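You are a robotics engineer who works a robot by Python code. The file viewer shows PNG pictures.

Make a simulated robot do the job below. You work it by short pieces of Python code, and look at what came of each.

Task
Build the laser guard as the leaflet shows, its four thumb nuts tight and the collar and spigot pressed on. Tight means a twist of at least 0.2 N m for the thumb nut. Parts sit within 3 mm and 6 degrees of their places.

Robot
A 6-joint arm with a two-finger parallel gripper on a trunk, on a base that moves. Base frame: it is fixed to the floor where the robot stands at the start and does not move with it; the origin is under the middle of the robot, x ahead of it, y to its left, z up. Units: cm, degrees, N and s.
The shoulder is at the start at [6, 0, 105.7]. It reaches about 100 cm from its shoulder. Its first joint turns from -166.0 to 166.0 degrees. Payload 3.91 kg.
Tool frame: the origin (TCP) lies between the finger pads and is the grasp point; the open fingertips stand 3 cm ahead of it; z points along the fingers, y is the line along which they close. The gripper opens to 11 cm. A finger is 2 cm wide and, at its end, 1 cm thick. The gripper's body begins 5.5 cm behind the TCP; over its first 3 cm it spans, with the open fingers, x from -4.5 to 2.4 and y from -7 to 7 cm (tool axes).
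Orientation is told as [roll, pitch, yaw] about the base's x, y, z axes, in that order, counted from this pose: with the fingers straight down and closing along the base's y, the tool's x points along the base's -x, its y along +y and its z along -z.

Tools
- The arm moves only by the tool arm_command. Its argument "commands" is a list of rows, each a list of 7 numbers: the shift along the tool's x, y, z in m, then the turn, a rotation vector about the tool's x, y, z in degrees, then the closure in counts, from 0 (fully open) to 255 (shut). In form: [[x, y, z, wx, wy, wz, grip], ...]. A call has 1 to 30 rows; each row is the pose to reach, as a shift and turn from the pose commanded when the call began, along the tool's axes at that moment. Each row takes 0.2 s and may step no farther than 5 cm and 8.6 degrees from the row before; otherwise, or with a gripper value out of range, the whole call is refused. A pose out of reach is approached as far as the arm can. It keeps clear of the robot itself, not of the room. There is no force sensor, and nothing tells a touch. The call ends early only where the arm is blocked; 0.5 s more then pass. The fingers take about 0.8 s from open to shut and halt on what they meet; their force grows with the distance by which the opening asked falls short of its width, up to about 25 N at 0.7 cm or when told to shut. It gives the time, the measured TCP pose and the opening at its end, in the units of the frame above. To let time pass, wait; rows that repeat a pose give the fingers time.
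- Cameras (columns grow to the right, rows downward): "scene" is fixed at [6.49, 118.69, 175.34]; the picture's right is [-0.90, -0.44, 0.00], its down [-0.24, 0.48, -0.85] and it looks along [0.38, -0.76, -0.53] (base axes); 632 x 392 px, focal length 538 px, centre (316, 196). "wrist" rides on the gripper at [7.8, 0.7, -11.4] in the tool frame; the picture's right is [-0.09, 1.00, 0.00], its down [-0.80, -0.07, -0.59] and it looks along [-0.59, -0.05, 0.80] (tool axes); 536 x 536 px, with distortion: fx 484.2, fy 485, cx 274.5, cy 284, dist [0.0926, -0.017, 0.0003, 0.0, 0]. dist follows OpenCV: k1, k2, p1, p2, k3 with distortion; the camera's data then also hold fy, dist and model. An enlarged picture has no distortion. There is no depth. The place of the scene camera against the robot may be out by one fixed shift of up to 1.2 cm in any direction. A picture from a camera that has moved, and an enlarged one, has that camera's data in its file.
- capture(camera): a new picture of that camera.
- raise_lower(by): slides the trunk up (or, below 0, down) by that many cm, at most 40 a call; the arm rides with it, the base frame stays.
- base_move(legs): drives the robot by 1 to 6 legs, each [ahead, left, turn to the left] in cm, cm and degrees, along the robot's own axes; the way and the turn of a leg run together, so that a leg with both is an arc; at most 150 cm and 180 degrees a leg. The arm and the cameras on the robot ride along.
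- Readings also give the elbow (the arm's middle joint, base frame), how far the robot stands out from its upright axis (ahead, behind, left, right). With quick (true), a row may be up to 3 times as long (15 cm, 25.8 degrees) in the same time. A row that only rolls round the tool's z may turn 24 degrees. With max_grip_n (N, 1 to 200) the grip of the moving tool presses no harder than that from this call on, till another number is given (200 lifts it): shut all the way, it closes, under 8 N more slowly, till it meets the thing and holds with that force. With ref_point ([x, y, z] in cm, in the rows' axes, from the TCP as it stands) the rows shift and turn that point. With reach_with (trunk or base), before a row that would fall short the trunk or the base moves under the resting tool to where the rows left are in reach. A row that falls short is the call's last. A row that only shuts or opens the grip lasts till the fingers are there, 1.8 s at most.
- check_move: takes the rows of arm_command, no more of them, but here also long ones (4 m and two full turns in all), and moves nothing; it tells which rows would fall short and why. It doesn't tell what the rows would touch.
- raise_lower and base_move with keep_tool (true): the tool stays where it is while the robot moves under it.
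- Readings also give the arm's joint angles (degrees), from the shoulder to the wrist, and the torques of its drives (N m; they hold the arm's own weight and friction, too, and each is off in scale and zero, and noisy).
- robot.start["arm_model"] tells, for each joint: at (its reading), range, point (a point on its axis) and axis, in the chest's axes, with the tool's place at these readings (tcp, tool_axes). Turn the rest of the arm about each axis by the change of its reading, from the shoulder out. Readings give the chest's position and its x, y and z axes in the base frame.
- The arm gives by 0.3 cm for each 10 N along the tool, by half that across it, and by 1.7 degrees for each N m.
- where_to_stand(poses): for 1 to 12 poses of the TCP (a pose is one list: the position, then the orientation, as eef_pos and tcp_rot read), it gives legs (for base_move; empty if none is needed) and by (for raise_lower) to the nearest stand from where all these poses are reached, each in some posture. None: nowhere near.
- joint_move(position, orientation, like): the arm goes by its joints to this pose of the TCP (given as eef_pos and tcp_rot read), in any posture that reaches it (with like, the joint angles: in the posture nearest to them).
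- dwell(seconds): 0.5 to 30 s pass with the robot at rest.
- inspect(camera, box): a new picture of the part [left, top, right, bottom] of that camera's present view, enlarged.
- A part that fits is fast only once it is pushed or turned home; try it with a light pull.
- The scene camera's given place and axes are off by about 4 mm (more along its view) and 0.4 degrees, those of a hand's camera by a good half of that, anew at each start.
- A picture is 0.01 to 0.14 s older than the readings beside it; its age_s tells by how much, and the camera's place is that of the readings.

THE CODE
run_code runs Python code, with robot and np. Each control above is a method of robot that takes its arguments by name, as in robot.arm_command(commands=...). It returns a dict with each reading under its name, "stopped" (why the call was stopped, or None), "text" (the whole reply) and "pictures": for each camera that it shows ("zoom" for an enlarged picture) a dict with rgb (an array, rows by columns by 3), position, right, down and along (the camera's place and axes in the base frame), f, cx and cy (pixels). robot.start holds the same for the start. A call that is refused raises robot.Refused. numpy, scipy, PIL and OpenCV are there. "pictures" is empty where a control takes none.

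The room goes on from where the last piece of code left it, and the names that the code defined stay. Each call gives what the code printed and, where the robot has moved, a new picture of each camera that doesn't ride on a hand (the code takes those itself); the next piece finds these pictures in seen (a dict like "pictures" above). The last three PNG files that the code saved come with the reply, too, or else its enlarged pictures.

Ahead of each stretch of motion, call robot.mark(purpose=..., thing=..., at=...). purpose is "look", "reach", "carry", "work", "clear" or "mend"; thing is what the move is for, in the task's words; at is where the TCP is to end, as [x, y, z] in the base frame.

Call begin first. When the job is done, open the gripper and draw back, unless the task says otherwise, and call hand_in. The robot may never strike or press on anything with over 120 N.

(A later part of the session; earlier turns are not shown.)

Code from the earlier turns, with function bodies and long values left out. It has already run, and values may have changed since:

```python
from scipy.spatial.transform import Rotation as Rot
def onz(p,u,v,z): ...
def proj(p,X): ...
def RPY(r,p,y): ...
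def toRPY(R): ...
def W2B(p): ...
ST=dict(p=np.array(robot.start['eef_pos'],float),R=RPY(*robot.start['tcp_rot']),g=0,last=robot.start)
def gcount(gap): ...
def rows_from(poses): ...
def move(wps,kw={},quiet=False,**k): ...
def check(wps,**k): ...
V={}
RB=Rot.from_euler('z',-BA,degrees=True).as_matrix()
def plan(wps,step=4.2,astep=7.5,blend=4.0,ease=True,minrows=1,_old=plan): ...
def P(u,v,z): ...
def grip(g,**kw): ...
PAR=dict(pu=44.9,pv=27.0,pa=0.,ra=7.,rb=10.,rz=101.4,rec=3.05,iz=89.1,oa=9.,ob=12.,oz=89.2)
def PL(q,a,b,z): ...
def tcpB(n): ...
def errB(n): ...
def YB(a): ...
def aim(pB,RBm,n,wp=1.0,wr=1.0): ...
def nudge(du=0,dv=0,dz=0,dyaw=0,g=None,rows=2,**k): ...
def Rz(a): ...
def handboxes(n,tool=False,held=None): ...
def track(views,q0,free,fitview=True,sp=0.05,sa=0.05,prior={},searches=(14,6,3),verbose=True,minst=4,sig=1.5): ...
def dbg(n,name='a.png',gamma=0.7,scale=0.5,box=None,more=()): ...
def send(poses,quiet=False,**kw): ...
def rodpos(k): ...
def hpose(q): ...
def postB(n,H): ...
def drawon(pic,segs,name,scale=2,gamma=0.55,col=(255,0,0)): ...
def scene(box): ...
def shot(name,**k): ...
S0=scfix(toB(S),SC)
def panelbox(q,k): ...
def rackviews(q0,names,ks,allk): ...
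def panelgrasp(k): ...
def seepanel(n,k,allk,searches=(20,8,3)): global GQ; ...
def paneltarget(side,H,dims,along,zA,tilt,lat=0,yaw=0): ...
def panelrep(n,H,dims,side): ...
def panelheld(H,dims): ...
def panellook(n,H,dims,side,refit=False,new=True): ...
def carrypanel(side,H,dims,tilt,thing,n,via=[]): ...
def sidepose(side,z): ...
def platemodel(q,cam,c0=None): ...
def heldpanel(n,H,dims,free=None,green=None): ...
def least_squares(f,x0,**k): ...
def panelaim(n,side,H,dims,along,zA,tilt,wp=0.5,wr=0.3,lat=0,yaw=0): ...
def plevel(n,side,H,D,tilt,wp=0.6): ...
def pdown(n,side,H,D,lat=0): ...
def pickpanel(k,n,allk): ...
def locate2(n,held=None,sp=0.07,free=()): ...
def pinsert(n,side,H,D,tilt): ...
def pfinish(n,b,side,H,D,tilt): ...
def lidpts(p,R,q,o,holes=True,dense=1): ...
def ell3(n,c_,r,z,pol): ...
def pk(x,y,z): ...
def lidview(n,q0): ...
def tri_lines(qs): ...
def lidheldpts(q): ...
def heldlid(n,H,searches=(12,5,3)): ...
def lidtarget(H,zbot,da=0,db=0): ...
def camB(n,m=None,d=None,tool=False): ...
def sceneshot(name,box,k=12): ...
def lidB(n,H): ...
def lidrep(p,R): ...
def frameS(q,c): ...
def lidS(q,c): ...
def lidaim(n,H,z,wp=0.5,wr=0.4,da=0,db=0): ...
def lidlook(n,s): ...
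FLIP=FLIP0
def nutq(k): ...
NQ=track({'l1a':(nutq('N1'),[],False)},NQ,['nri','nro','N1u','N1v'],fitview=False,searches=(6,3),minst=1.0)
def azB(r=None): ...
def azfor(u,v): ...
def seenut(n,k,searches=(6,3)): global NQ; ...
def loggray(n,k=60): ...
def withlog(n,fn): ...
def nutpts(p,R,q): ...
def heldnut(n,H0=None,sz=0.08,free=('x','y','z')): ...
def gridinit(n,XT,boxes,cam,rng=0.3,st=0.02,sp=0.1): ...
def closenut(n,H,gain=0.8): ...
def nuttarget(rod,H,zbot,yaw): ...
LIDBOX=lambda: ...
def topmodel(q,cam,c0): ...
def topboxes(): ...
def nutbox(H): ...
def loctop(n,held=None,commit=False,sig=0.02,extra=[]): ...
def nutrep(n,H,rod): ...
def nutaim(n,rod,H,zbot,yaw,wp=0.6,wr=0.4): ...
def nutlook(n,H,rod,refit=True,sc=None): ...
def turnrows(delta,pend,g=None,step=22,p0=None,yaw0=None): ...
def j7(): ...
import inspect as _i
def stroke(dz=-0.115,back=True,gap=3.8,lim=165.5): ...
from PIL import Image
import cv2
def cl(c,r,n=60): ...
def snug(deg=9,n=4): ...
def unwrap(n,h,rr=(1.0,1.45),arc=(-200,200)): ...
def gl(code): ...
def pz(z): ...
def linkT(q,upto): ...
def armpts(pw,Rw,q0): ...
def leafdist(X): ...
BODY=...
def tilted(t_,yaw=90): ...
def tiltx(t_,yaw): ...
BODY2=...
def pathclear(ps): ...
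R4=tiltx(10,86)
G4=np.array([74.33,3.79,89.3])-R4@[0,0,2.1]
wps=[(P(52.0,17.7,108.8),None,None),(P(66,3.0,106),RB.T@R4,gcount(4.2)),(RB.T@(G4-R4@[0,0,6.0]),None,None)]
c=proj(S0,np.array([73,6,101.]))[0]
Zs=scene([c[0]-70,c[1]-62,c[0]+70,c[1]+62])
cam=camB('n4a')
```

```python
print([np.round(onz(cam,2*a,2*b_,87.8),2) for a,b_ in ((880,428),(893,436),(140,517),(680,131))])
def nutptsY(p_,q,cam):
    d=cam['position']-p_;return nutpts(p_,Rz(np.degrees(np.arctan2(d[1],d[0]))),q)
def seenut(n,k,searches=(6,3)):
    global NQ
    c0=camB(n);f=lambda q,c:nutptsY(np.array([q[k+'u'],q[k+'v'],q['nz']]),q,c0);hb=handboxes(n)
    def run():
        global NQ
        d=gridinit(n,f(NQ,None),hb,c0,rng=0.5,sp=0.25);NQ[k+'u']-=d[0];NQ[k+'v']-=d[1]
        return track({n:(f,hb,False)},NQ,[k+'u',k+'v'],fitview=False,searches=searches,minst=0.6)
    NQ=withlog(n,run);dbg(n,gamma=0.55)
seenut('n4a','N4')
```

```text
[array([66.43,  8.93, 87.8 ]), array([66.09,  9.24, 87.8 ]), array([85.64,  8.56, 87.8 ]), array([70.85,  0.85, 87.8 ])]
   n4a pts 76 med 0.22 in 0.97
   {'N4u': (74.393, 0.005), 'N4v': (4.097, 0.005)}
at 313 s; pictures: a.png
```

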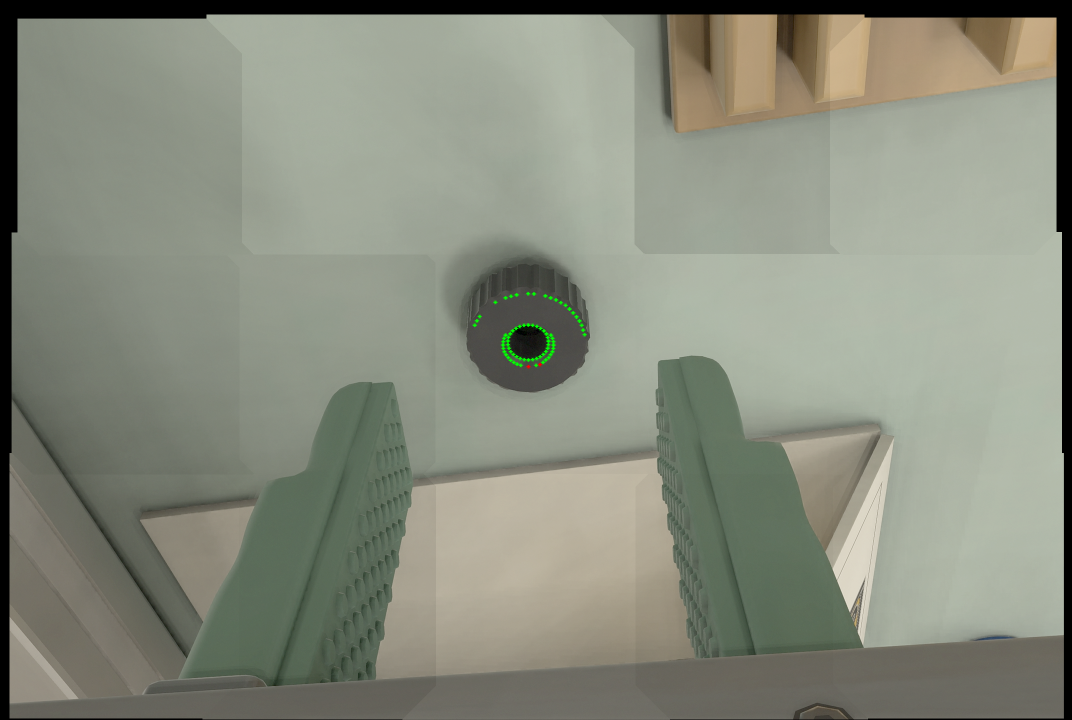

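```python
G4=np.array([NQ['N4u'],NQ['N4v'],89.3])-R4@[0,0,2.1]
p_,R_=aim(G4,R4,'n4a',wp=0.8,wr=0.4)
r=move([(p_,R_,None)],step=2.2);shot('n4b');print(G4,tcpB('n4b')[0],errB('n4b')[0])
Rn=tcpB('n4b')[1].T@YB(86)@FLIP;rv_=Rot.from_matrix(Rn@FLIP.T).as_rotvec(degrees=True);print(rv_)
H4=heldnut('n4b',dict(x=0,y=0,z=2.1,rx=rv_[0],ry=rv_[1],rz=0));dbg('n4b',gamma=0.6)
Zs=scene([c[0]-70,c[1]-62,c[0]+70,c[1]+62]);drawon(Zs,[],'b.png',gamma=0.6,scale=2)
```

```text
t 314.6 B [74.4   3.51 91.34] rpy [0.0, -10.1, 64.4] gap 4.11 | meas-cmd [-0.1  -0.4  -0.35] [ 0.14 -0.   -0.28] stopped None
   q [18.2, 63.2, 0.0, 46.2, 10.7, 69.5, -86.3] tq [-1.49, -18.35, 0.71, -6.84, -0.64, -0.02, 0.08]
[74.36728514  3.73344201 91.36809628] [74.45102315  3.54491384 91.3986347 ] [-0.04325957 -0.36795515 -0.29527649]
[ 0.02770084 10.14508585 -0.30695427]
   n4b pts 84 med 0.42 in 0.96
   {'x': (-0.057, 0.027), 'y': (0.033, 0.005), 'z': (2.079, 0.048)}
at 315 s; pictures: scene, a.png, b.png
```

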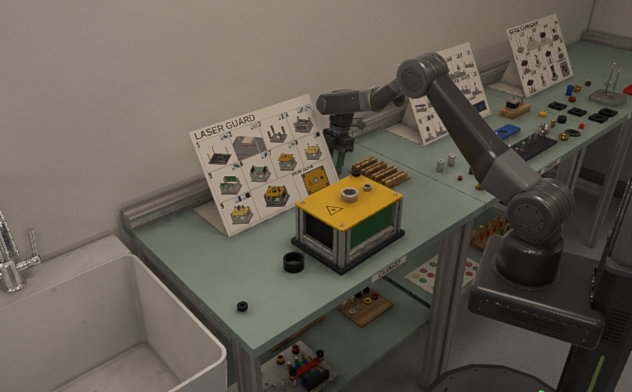

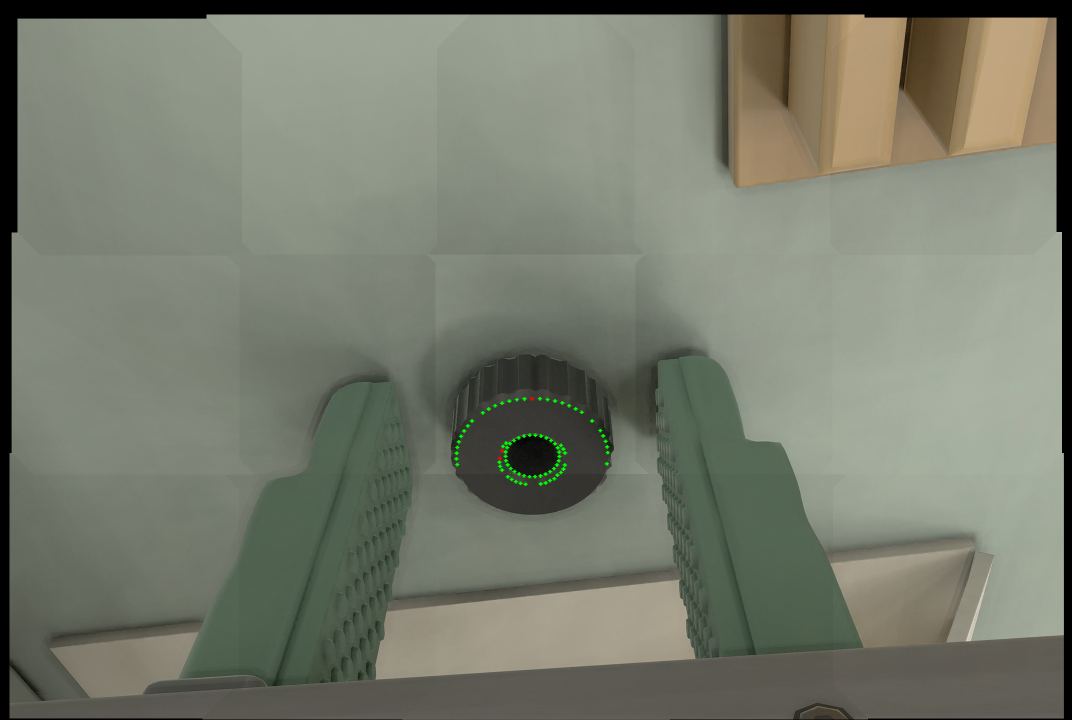

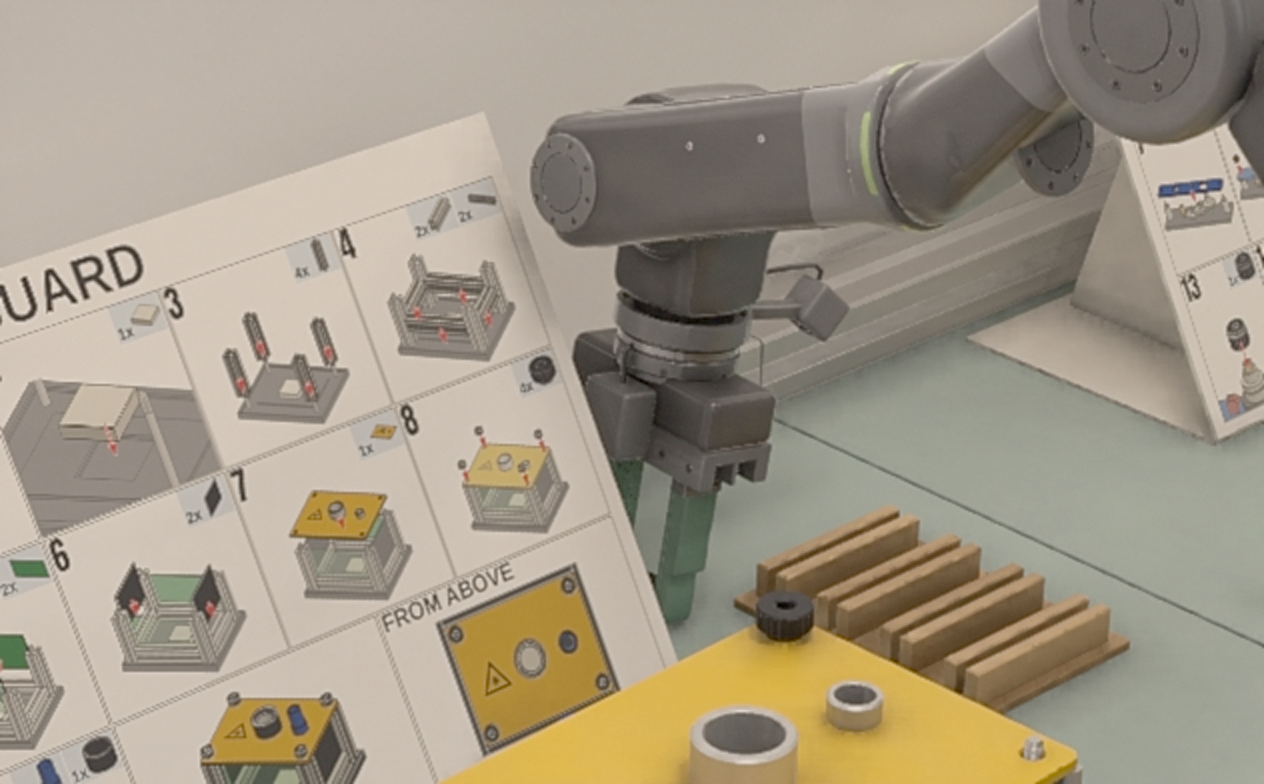

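```python
r=grip(255);assert 2.3<r['finger_gap']<2.8
H4['y']=0.0;H4['rx']=0.0
pt,Rt=nuttarget('FR',H4,103.2,195);print(pt,toRPY(RB.T@Rt))
robot.mark(purpose='carry',thing='thumb nut',at=(RB.T@nuttarget('FR',H4,101.4,195)[0]).tolist())
E0=np.array([-0.05,-0.2,-0.25])
wps=[(ST['p']-ST['R']@[0,0,7.0],None,None),(P(66,3.5,106),None,None),(P(42,13,109.5),RB.T@Rt,None),(RB.T@(pt-E0),None,None)]
ps=plan(wps,blend=5);pathclear(ps[:8]);print(len(ps));check(wps,blend=5)
q,fa=armpts(ps[-1][0],ps[-1][1],[-13,10,0,110,0,70,-160]);print(np.round(q,1))
```

```text
t 315.3 B [74.53  3.59 91.28] rpy [0.1, -10.1, 64.4] gap 2.48 | meas-cmd [ 0.03 -0.32 -0.41] [ 0.14  0.1  -0.26] stopped None
   q [18.1, 63.3, 0.0, 46.0, 10.7, 69.7, -86.3] tq [-1.19, -18.67, 0.51, -6.54, -0.63, 0.1, 0.05]
[ 37.97570067  17.28478046 106.73677377] [  0.         -10.14508585 173.6       ]
[(np.float64(2.8), np.float64(1.4)), (np.float64(6.4), np.float64(2.1)), (np.float64(11.2), np.float64(2.9)), (np.float64(15.9), np.float64(4.1)), (np.float64(19.5), np.float64(5.6)), (np.float64(20.7), np.float64(6.8)), (np.float64(21.8), np.float64(8.3)), (np.float64(22.8), np.float64(9.5))]
22
every row is in reach
[ -12.3   17.9    0.    98.6    3.2   73.1 -162.7]
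at 315 s; pictures: scene
```

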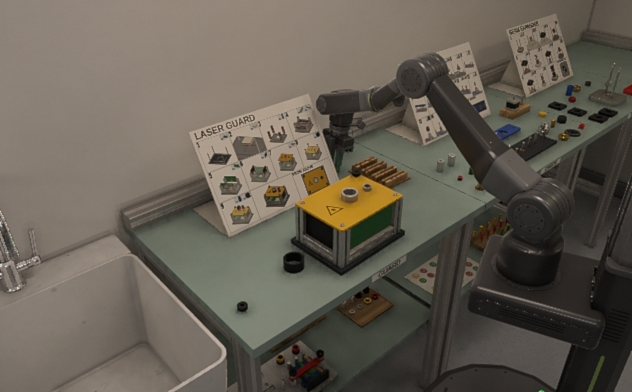

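```python
r=send(ps);H4,f_=nutlook('n4c',H4,'FR',sc=True)
```

```text
t 320.8 B [ 38.02  17.67 106.6 ] rpy [0.0, -10.0, 173.1] gap 2.48 | meas-cmd [-0.    0.19 -0.39] [ 0.04 -0.14 -0.5 ] stopped None
   q [-12.1, 18.5, 0.0, 98.7, 3.3, 72.4, -162.6] tq [-0.89, -7.09, 0.54, -5.92, -0.71, 0.18, 0.07]
   n4c pts 90 med 0.46 in 0.96
   {'x': (-0.02, 0.019), 'y': (-0.007, 0.005), 'z': (2.064, 0.035)}
   n4c pts 67 med 0.11 in 0.97 d [0.021 0.177 0.005 0.011 0.001 0.006] +- [0.028 0.008 0.032]
   {'lda': (0.053, 0.019), 'ldb': (0.004, 0.009), 'la': (0.057, 0.051)}
   nut foot - rod tip [0.149 0.418 1.404] top z 104.538 tilt [-0.08  0.01]
   err [ 0.058  0.2   -0.42 ]
at 321 s; pictures: scene, a.png, b.png
```

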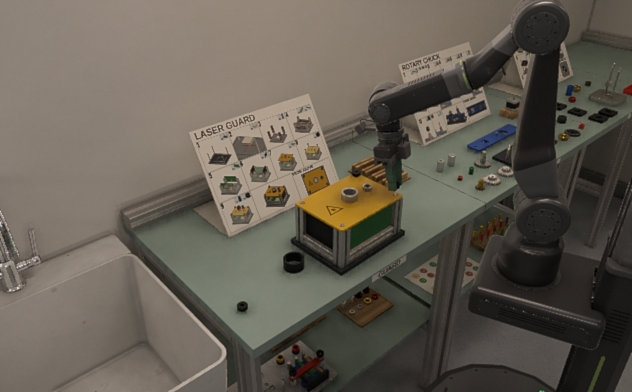

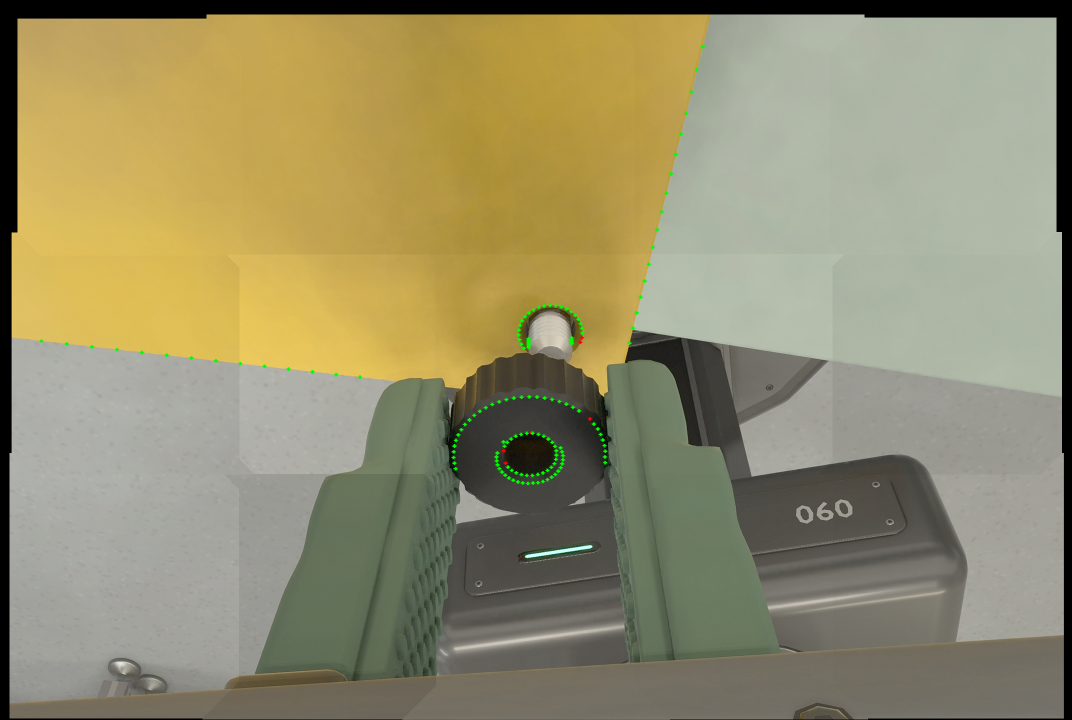

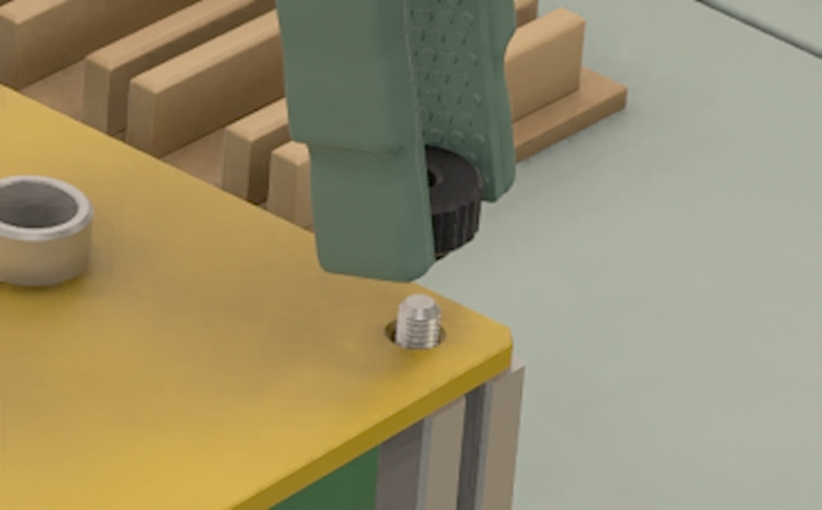

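```python
ST['p']=ST['p']+P(0.01,0.0,-0.37);ST['R']=Rz(-0.3)@ST['R'];V['n4c']['cmd']=(ST['p'].copy(),ST['R'].copy())
r=move([nutaim('n4c','FR',H4,101.85,195,wp=0.8)],step=0.8);H4,f_=nutlook('n4d',H4,'FR',sc=True)
```

```text
t 321.8 B [ 37.92  17.28 105.35] rpy [0.1, -10.1, 173.7] gap 2.48 | meas-cmd [ 0.02  0.17 -0.07] [-0.09 -0.1   0.09] stopped None
   q [-11.8, 19.3, 0.0, 100.0, 3.2, 70.3, -163.5] tq [-0.95, -7.8, 0.69, -5.67, -0.69, 0.24, 0.06]
   n4d pts 90 med 0.44 in 0.94
   {'x': (-0.015, 0.019), 'y': (-0.006, 0.005), 'z': (2.054, 0.035)}
   n4d pts 38 med 0.14 in 1.0 d [ 0.086  0.016  0.014  0.009 -0.001 -0.   ] +- [0.034 0.022 0.039]
   {'lda': (0.046, 0.019), 'ldb': (0.018, 0.019), 'la': (0.029, 0.059)}
   nut foot - rod tip [0.041 0.053 0.145] top z 103.279 tilt [-0.05  0.09]
   err [ 0.07   0.218 -0.119]
at 322 s; pictures: scene, a.png, b.png
```

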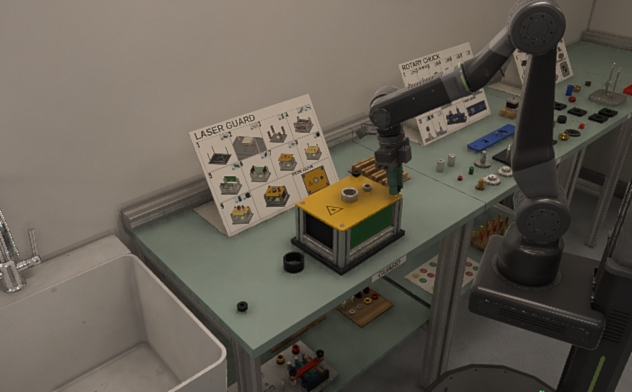

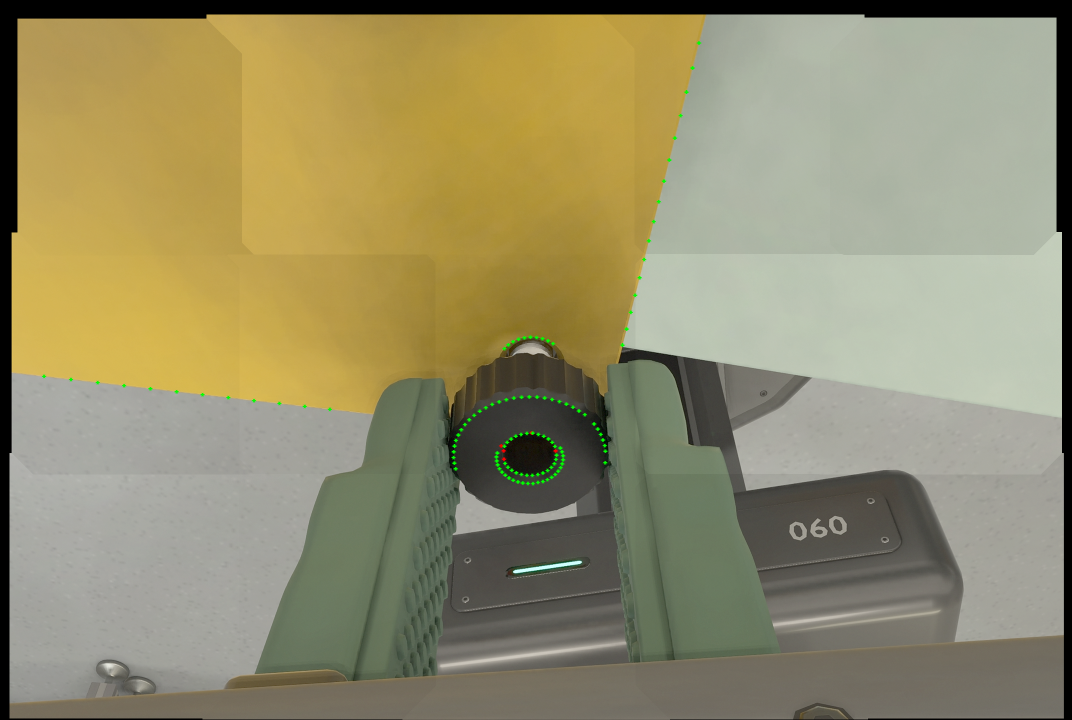

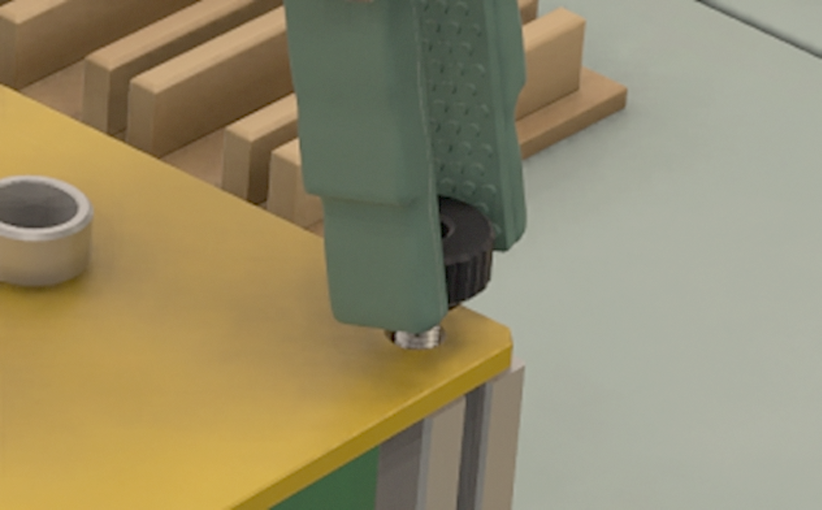

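```python
robot.mark(purpose='work',thing='thumb nut',at=(ST['p']+[0,0,-0.65]).tolist())
r=nudge(du=-0.02,dv=-0.02,dz=-0.55,rows=3);H4,f_=nutlook('n4e',H4,'FR',refit=True)
hp4=hpose(H4)[0]
def conerows(delta,cend,step=15):
    c0=ST['p']+ST['R']@hp4;N=int(np.ceil(abs(delta)/step+1.4));w=np.ones(N);w[0]=0.35;w[1]=0.7;w[-1]=0.5;s=np.cumsum(w)/w.sum();out=[]
    for x_ in s:
        R_=Rz(delta*x_)@ST['R'];k=min(1,x_*4);c_=c0+(cend-c0)*[k,k,x_];out.append((c_-R_@hp4,R_,255))
    return out
c0=RB@(ST['p']+ST['R']@hp4);t_=rodpos('FR');print(c0,t_)
cend=P(t_[0]-0.03,t_[1]-0.07,c0[2]-0.11);rows=conerows(-322,cend)
q=ST['last']['joint angles']
for p_,R_,g_ in rows[::3]+rows[-1:]:
    q,fa=armpts(p_,R_,q);print(np.round(q))
print(robot.check_move(commands=rows_from(rows))['text'])
```

```text
t 322.6 B [ 37.83  17.34 104.92] rpy [0.1, -10.1, 173.7] gap 2.48 | meas-cmd [-0.05  0.25  0.05] [-0.09 -0.1   0.09] stopped None
   q [-11.7, 19.7, 0.0, 100.3, 3.2, 69.6, -163.6] tq [-0.61, -6.4, 0.37, -5.01, -0.65, 0.2, 0.01]
   n4e pts 93 med 0.38 in 0.96
   {'x': (-0.007, 0.019), 'y': (-0.005, 0.005), 'z': (2.06, 0.035)}
   n4e pts 29 med 0.06 in 1.0 d [ 0.095  0.009 -0.07  -0.004 -0.004 -0.003] +- [0.044 0.023 0.052]
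   {'lda': (0.046, 0.019), 'ldb': (0.018, 0.019), 'la': (0.033, 0.064)}
   nut foot - rod tip [ 0.066  0.028 -0.271] top z 102.863 tilt [-0.09  0.08]
   err [0.105 0.212 0.022]
[ 37.52180578  16.99683406 102.8414901 ] [ 37.5677745   17.17547697 101.63405849]
[ -11.   20.    0.  100.    4.   69. -159.]
[  -8.   18.    0.  102.   10.   66. -125.]
[ -7.  14.   0. 106.  12.  58. -82.]
[-11.  11.   0. 111.   6.  49. -32.]
[-16.  11.   0. 114.  -5.  47.  26.]
[-20.  13.   0. 112. -12.  52.  78.]
[-20.  17.   0. 107. -11.  61. 121.]
[-16.  19.   0. 103.  -4.  67. 159.]
[-16.  20.   0. 102.  -3.  68. 165.]
would fall short: row 13, 14, 15, 16, 17, 18, 19, 20, 21, 22, 23 (row 13: joint 6 at its end (1 is at the shoulder); short by 0.0 cm and 169.0 degrees; another posture of the arm reaches the last pose; with reach_with the robot looks for a place from which the rows are in reach)
at 323 s; pictures: scene, a.png
```

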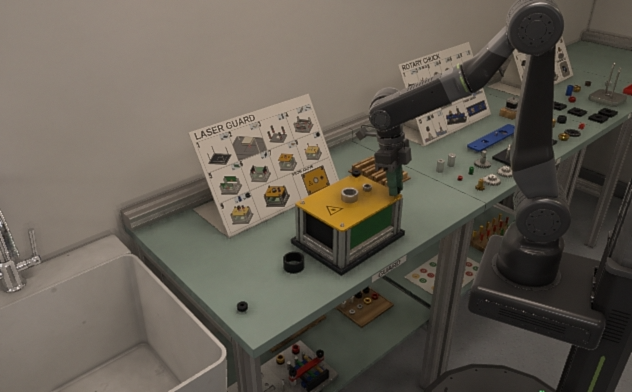

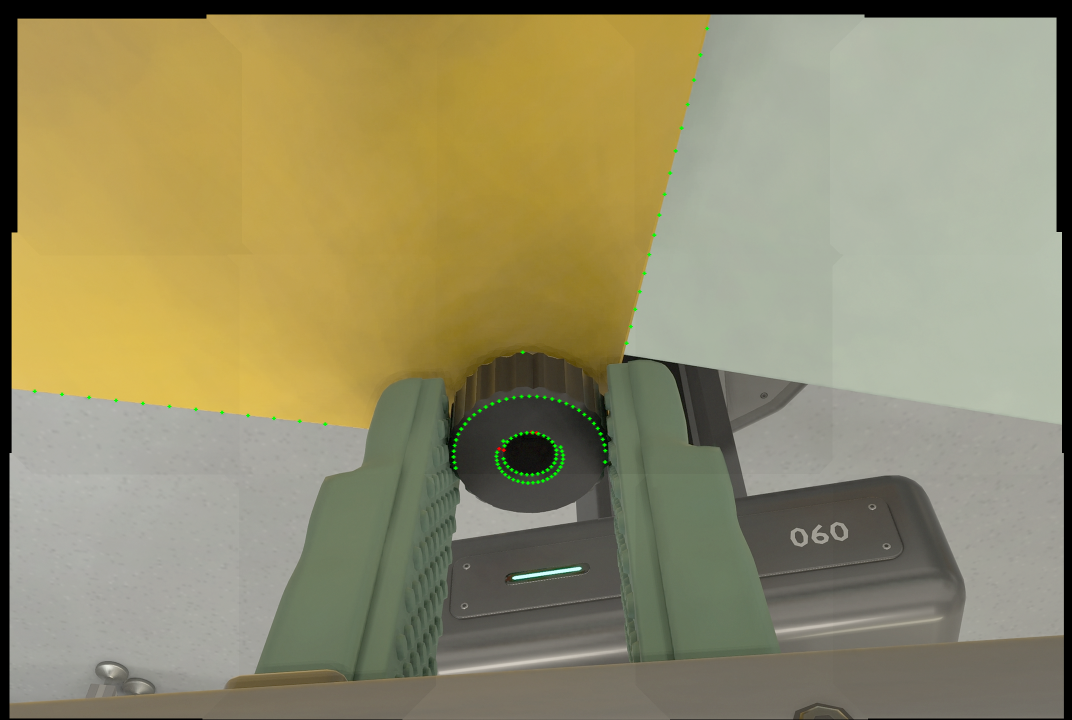

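```python
_rows_from0=rows_from
def rows_from(poses):
    rw=np.array(_rows_from0(poses),float);prev=np.zeros(3)
    for r_ in rw:
        v=r_[3:6];a=np.linalg.norm(v)
        if a>1e-6:
            alt=v*(1-360/a)
            if np.linalg.norm(alt-prev)<np.linalg.norm(v-prev): r_[3:6]=alt
        prev=r_[3:6].copy()
    return rw.tolist()
ST0=ST['p'].copy()
cend=P(t_[0]-0.03,t_[1]-0.07,c0[2]-0.11);rows=conerows(-321,cend)
rows=[(p_+[0,0,-0.12*min(1,(i+1)/2)],R_,g_) for i,(p_,R_,g_) in enumerate(rows)]
txt=robot.check_move(commands=rows_from(rows))['text'];print(txt)
if 'every row' in txt:
    r=send(rows,quick=True);H4b,f_=nutlook('n4f',H4,'FR',sc=True)
```

```text
every row is in reach
t 327.6 B [ 37.69  17.4  104.89] rpy [0.4, -10.0, -147.2] gap 2.48 | meas-cmd [-0.07 -0.    0.25] [-0.1  -0.43  0.24] stopped None
   q [-15.9, 19.5, 0.0, 102.3, -3.5, 67.9, 164.5] tq [-1.39, -6.68, 0.36, -4.69, -0.04, 0.4, 0.05]
   n4f pts 91 med 0.28 in 0.98
   {'x': (0.011, 0.015), 'y': (-0.001, 0.003), 'z': (2.017, 0.027)}
   n4f pts 32 med 1.47 in 0.41 d [ 0.008  0.122 -0.046  0.01   0.012  0.029] +- [0.026 0.026 0.028]
   {'lda': (0.053, 0.019), 'ldb': (0.009, 0.019), 'la': (-0.012, 0.077)}
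   nut foot - rod tip [-0.008  0.126 -0.373] top z 102.761 tilt [-0.2  0.2]
   err [-0.01   0.191  0.11 ]
at 328 s; pictures: scene, a.png, b.png
```

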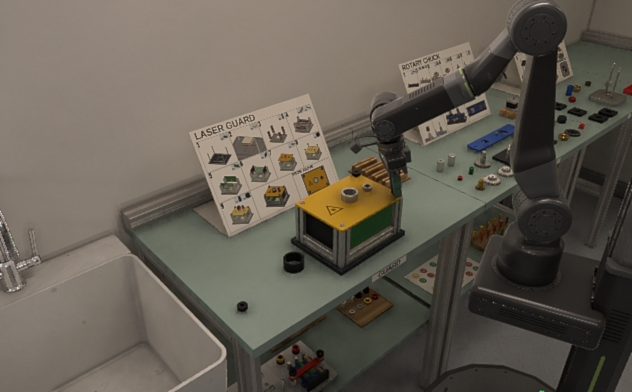

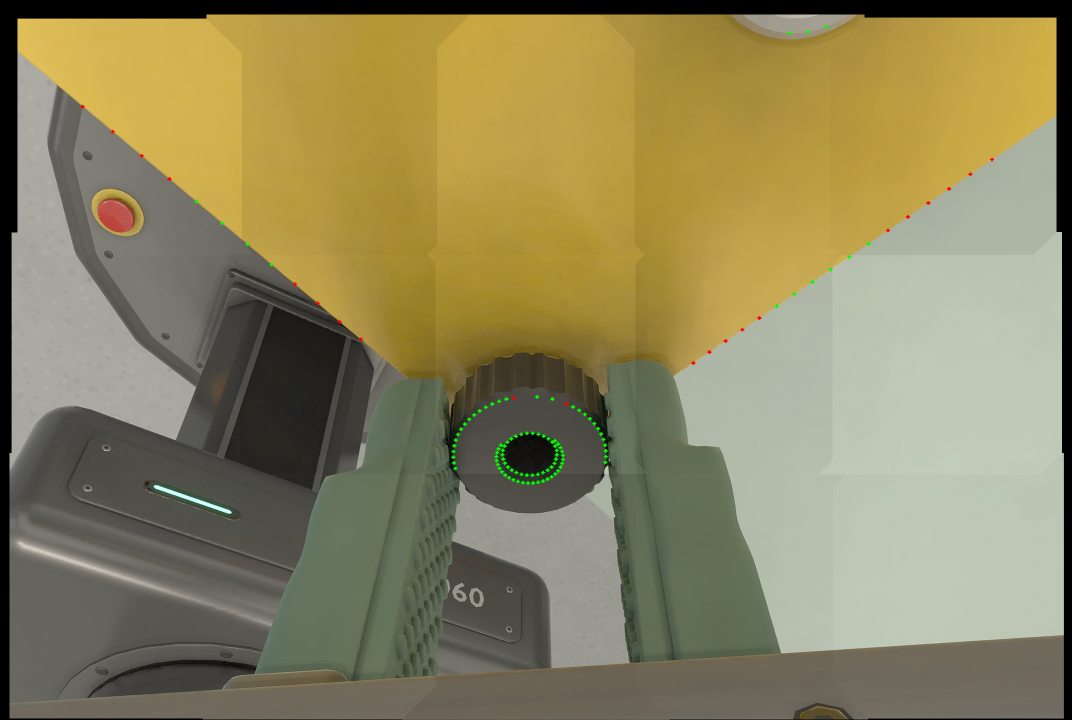

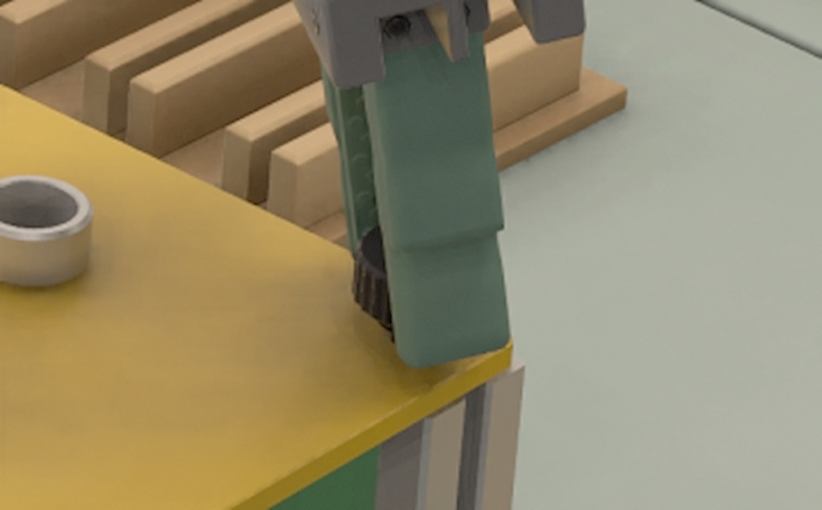

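```python
grip(gcount(3.8),quiet=True)
yaw0=195-321;yaw1=199.5;N=16;w=np.ones(N);w[0]=0.6;w[-1]=0.5;s=np.cumsum(w)/w.sum()
c0=ST['p']+ST['R']@hp4;c1=P(37.56,17.14,102.78);rows=[]
for x_ in s:
    k=min(1,x_*2.5);k=k*k*(3-2*k);R_=RB.T@tiltx(10.15*(1-k),yaw0+(yaw1-yaw0)*x_);rows.append((c0+(c1-c0)*k-R_@(hp4*[1-k,1-k,1]),R_,gcount(3.8)))
print(np.round(Rot.from_matrix(ST['R'].T@rows[0][1]).as_rotvec(degrees=True),1),robot.check_move(commands=rows_from(rows))['text'])
r=send(rows,quick=True);shot('n4g');H4=heldnut('n4g',dict(x=0,y=0,z=2.0,rx=0,ry=0,rz=0),sz=0.1);print(postB('n4g',H4)[0]);dbg('n4g',gamma=0.6)
```

```text
[ -2.3   0.3 -12.7] every row is in reach
t 331.9 B [ 37.54  17.07 104.82] rpy [0.1, 0.0, 178.5] gap 3.78 | meas-cmd [-0.02 -0.07 -0.02] [-0.09 -0.03  0.4 ] stopped None
   q [-13.8, 15.0, 0.0, 106.9, 0.0, 58.1, -164.9] tq [-0.98, -6.09, 0.67, -5.89, -0.69, 0.13, 0.07]
   n4g pts 96 med 0.29 in 0.97
   {'x': (0.173, 0.024), 'y': (-0.016, 0.005), 'z': (1.966, 0.044)}
[ 37.59016792  17.14188865 102.82709227]
at 332 s; pictures: scene, a.png
```

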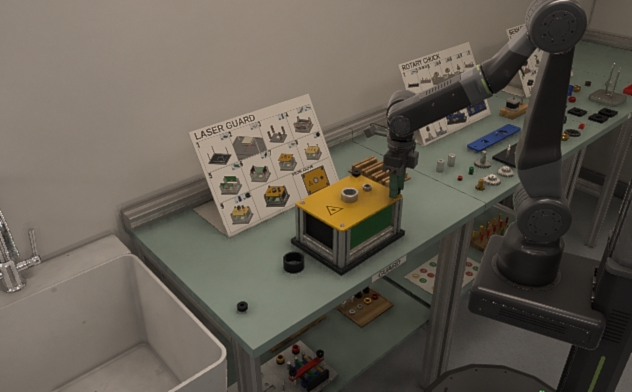

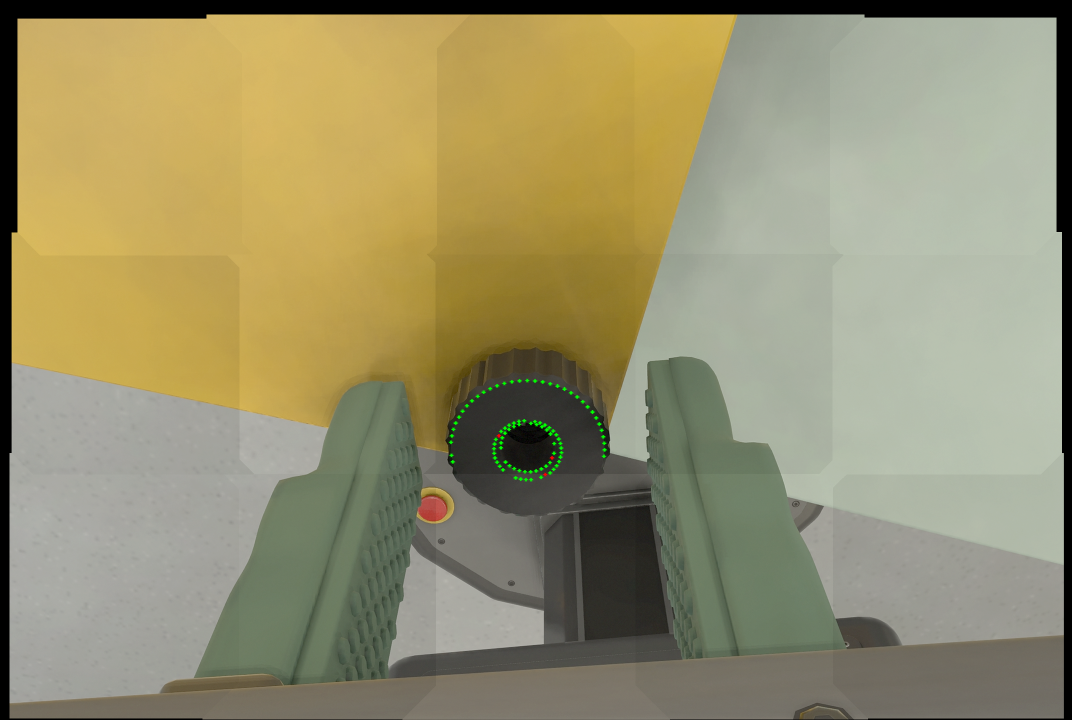

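```python
def stroke(dz=-0.115,back=True,gap=3.8,lim=165.5,deg=None,slowend=False,dxy=(0,0)):
    r=send([(ST['p']+P(dxy[0],dxy[1],0),ST['R'],255)] if any(dxy) else [(ST['p'],ST['R'],255)],quiet=True)
    d=lim-j7() if deg is None else deg;pe=ST['p']+[0,0,dz];y0=toRPY(ST['R'])[2]
    if slowend:
        rows=turnrows(-(d-11),pe)+[(pe,RPY(0,0,y0-d+x_),255) for x_ in (6,3,0)]
    else: rows=turnrows(-d,pe)
    r=send(rows,quick=True);assert 2.3<r['finger_gap']<2.8
    if back and r['joint torques'][6]<0.15:
        grip(gcount(gap),quiet=True)
        send(turnrows(j7()+lim,ST['p'].copy()),quick=True,quiet=True)
    return r
r=stroke(dxy=(0.08,0.04))
if r['joint torques'][6]<0.15: r=stroke()
if r['joint torques'][6]<0.15: r=stroke(slowend=True)
shot('n4h');H4=heldnut('n4h',dict(x=0,y=0,z=2.0,rx=0,ry=0,rz=0),sz=0.1);print(postB('n4h',H4)[0])
def borecrop(n,h):
    b=V[n]['big']['rgb'];c_=proj(camB(n,tool=True),np.array([[h['x'],h['y'],h['z']]],float))[0];x_,y_=int(round(c_[0])),int(round(c_[1]))
    return cv2.resize(b[y_-80:y_+80,x_-75:x_+75],None,fx=3,fy=3,interpolation=cv2.INTER_CUBIC)
def bores(lst,name='a.png'):
    im=np.hstack([borecrop(n,h) for n,h in lst]);Image.fromarray((255*np.clip(im/150.,0,1)**0.45).astype(np.uint8)).save(name)
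REF4=('nb4',dict(x=0.202,y=-0.051,z=1.935));REF5=('nb5',dict(x=0.126,y=-0.048,z=1.786))
bores([REF4,REF5,('n4h',H4)])
```

```text
t 336.3 B [ 37.48  17.05 104.67] rpy [0.1, 0.1, -152.3] gap 2.44 | meas-cmd [-0.16 -0.13 -0.06] [ 0.01 -0.14 -0.  ] stopped None
   q [-13.7, 15.0, 0.0, 106.9, -0.1, 57.9, 165.9] tq [-0.82, -5.87, 0.7, -5.7, -0.65, -0.23, 0.03]
t 345.0 B [ 37.55  17.1  104.68] rpy [-0.1, -0.1, -152.2] gap 2.45 | meas-cmd [-0.09 -0.08  0.07] [-0.01  0.14 -0.  ] stopped None
   q [-13.7, 15.3, 0.0, 106.7, 0.1, 58.2, 165.5] tq [-0.99, -5.81, 0.58, -6.24, -0.64, -0.13, 0.08]
t 354.3 B [ 37.76  17.17 104.46] rpy [0.1, 0.0, -152.5] gap 2.5 | meas-cmd [ 0.12 -0.01 -0.04] [-0.07 -0.08 -0.  ] stopped None
   q [-13.7, 15.4, 0.0, 106.8, 0.1, 57.7, 166.0] tq [-0.84, -6.71, 0.71, -5.87, -0.8, 0.37, 0.05]
   n4h pts 93 med 0.34 in 0.9
   {'x': (-0.003, 0.023), 'y': (-0.003, 0.004), 'z': (1.939, 0.041)}
[ 37.61008888  17.13070617 102.58382925]
at 359 s; pictures: scene, a.png
```

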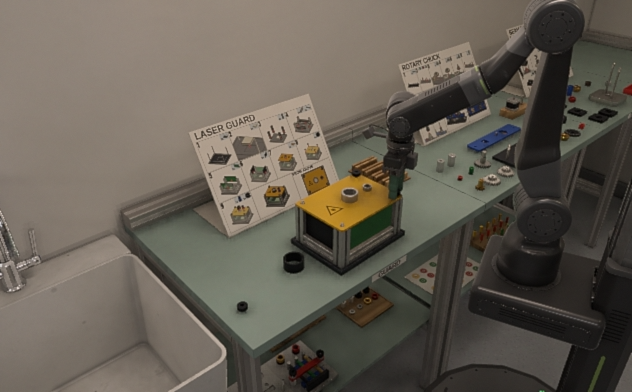

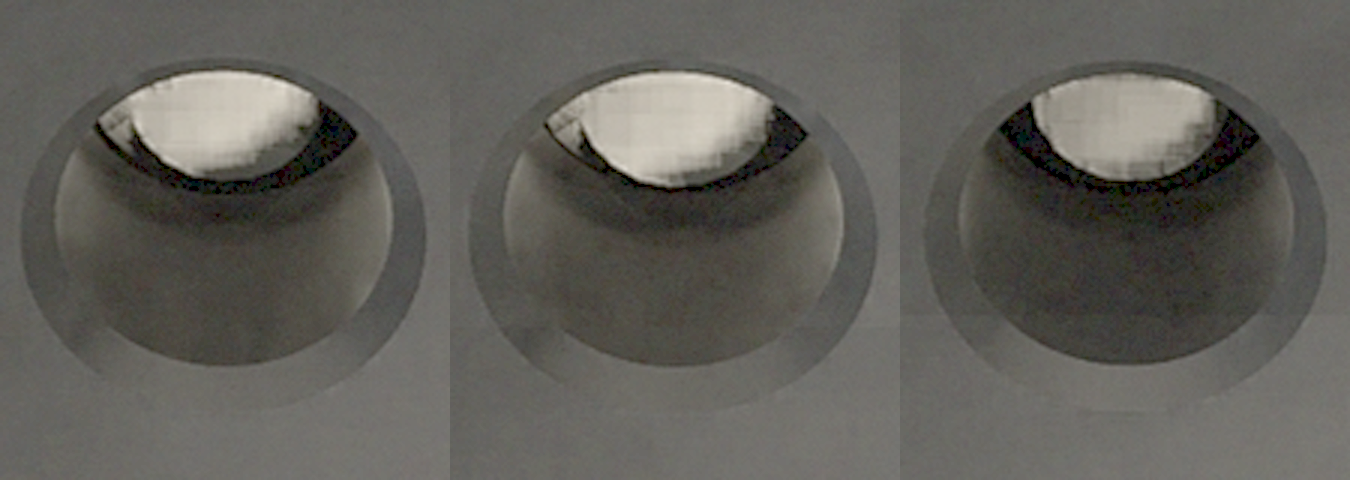

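```python
r=stroke(dz=-0.05,back=False,deg=190,slowend=True)
shot('n4i');H4=heldnut('n4i',dict(x=0,y=0,z=1.95,rx=0,ry=0,rz=0),sz=0.05);bores([REF4,REF5,('n4i',H4)])
c=proj(S0,rodpos('FR'))[0];Zs=scene([c[0]-26,c[1]-16,c[0]+22,c[1]+14]);t_=rodpos('FR')
drawon(Zs,[cl([t_[0],t_[1],102.3],0.525),cl([t_[0],t_[1],102.3],1.195),np.array([[-8.45,-5,0],[-8.45,-11.45,0],[0,-11.45,0]])@Rz(PAR['pa']).T+PL(PAR,PAR['lda'],PAR['ldb'],100.8)],'b.png',gamma=0.5,scale=2)
```

```text
t 362.5 B [ 37.57  17.12 104.48] rpy [0.0, 0.2, -10.5] gap 2.46 | meas-cmd [-0.07 -0.06  0.03] [-0.04  0.2   0.5 ] stopped None
   q [-13.8, 15.5, 0.0, 106.8, -0.1, 57.8, 24.1] tq [-1.15, -6.41, 0.57, -6.8, -0.7, -0.12, 0.24]
   n4i pts 96 med 0.49 in 0.8
   {'x': (0.076, 0.02), 'y': (0.002, 0.005), 'z': (1.977, 0.034)}
at 362 s; pictures: scene, a.png, b.png
```

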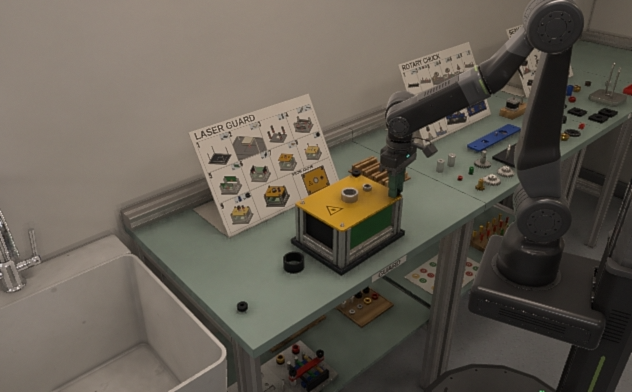

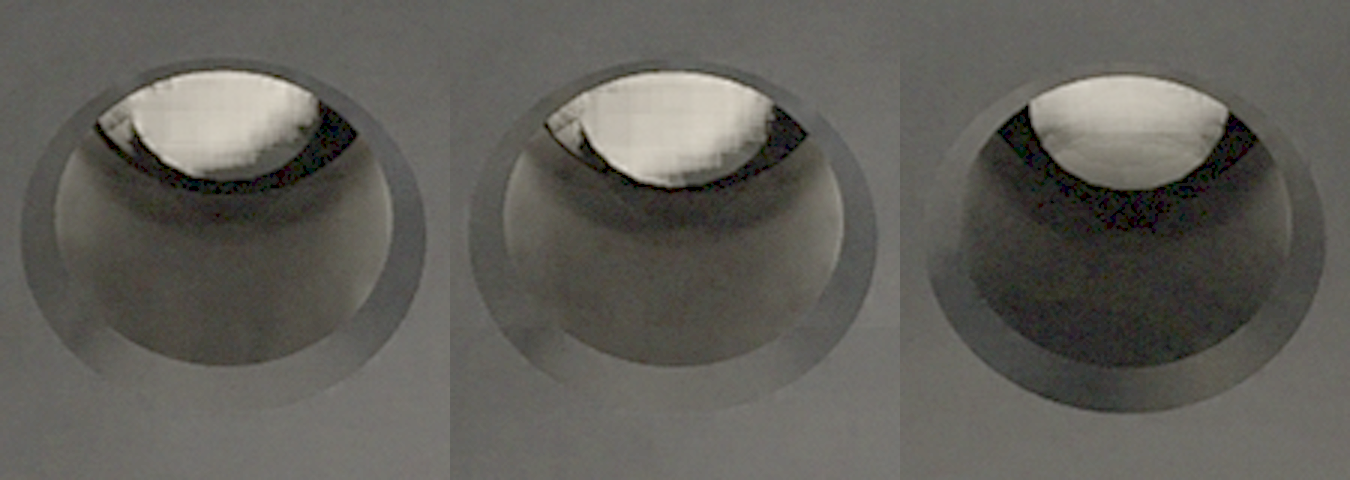

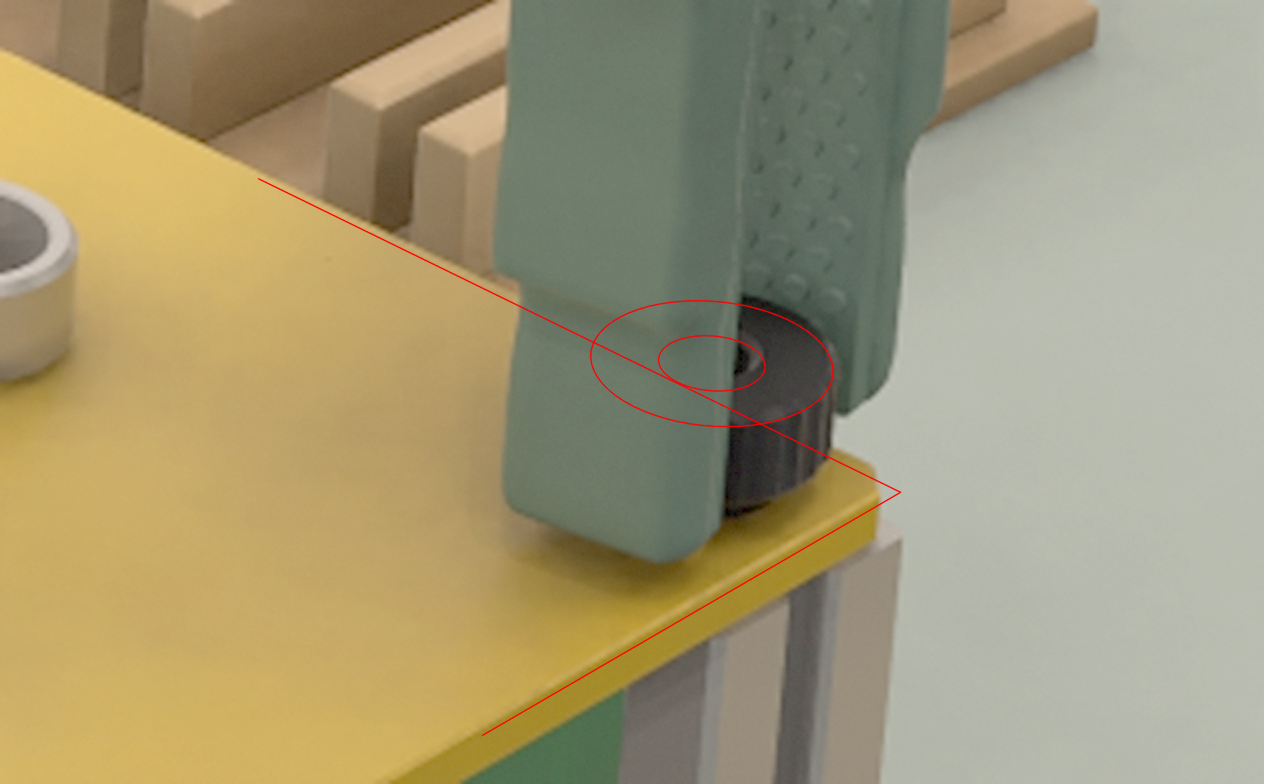

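```python
def toptwist(u,v,depth,deg=18,gap=1.8,zc=105.5):
    y0=toRPY(ST['R'])[2];Rr=RPY(0,0,y0);go=gcount(3.3);g=gcount(gap);z0=ST['p'][2]
    grip(go,quiet=True)
    rows=[(P(u,v,z0+0.6),Rr,go),(P(u,v,zc+0.45),Rr,go),(P(u,v,zc+0.45),Rr,g),(P(u,v,zc+0.3),Rr,g),(P(u,v,zc+0.1),Rr,g)]
    rows+=[(P(u,v,zc-depth*x_),Rr,g) for x_ in (0.25,0.65,1.0)]
    n=int(round(deg/3));rows+=[(P(u,v,zc-depth),RPY(0,0,y0-3*(i+1)),g) for i in range(n)]
    return send(rows)
cb=W2B(ST['p']);print(cb)
r=toptwist(37.62,17.18,1.55)
shot('n4j');H4t=heldnut('n4j',dict(x=0,y=0,z=2.95,rx=0,ry=0,rz=0),sz=0.03);dbg('n4j',gamma=0.6)
ims=[unwrap('n4i',H4),unwrap('n4j',H4t)]
im=np.vstack(ims);im=(255*np.clip(im/120.,0,1)**0.45).astype(np.uint8);Image.fromarray(im).save('b.png')
```

```text
[ 37.64        17.18       104.44520687]
t 367.2 B [ 37.74  16.98 105.4 ] rpy [0.4, -0.4, -28.7] gap 1.88 | meas-cmd [ 0.12 -0.2   1.45] [ 0.34 -0.45  0.3 ] stopped None
   q [-13.6, 14.6, 0.0, 105.9, -0.1, 59.0, 42.0] tq [-1.43, 4.31, 0.81, 2.84, 1.31, -0.71, 0.27]
   n4j pts 61 med 0.44 in 0.72
   {'x': (0.232, 0.015), 'y': (0.037, 0.005), 'z': (2.952, 0.028)}
at 367 s; pictures: scene, a.png, b.png
```

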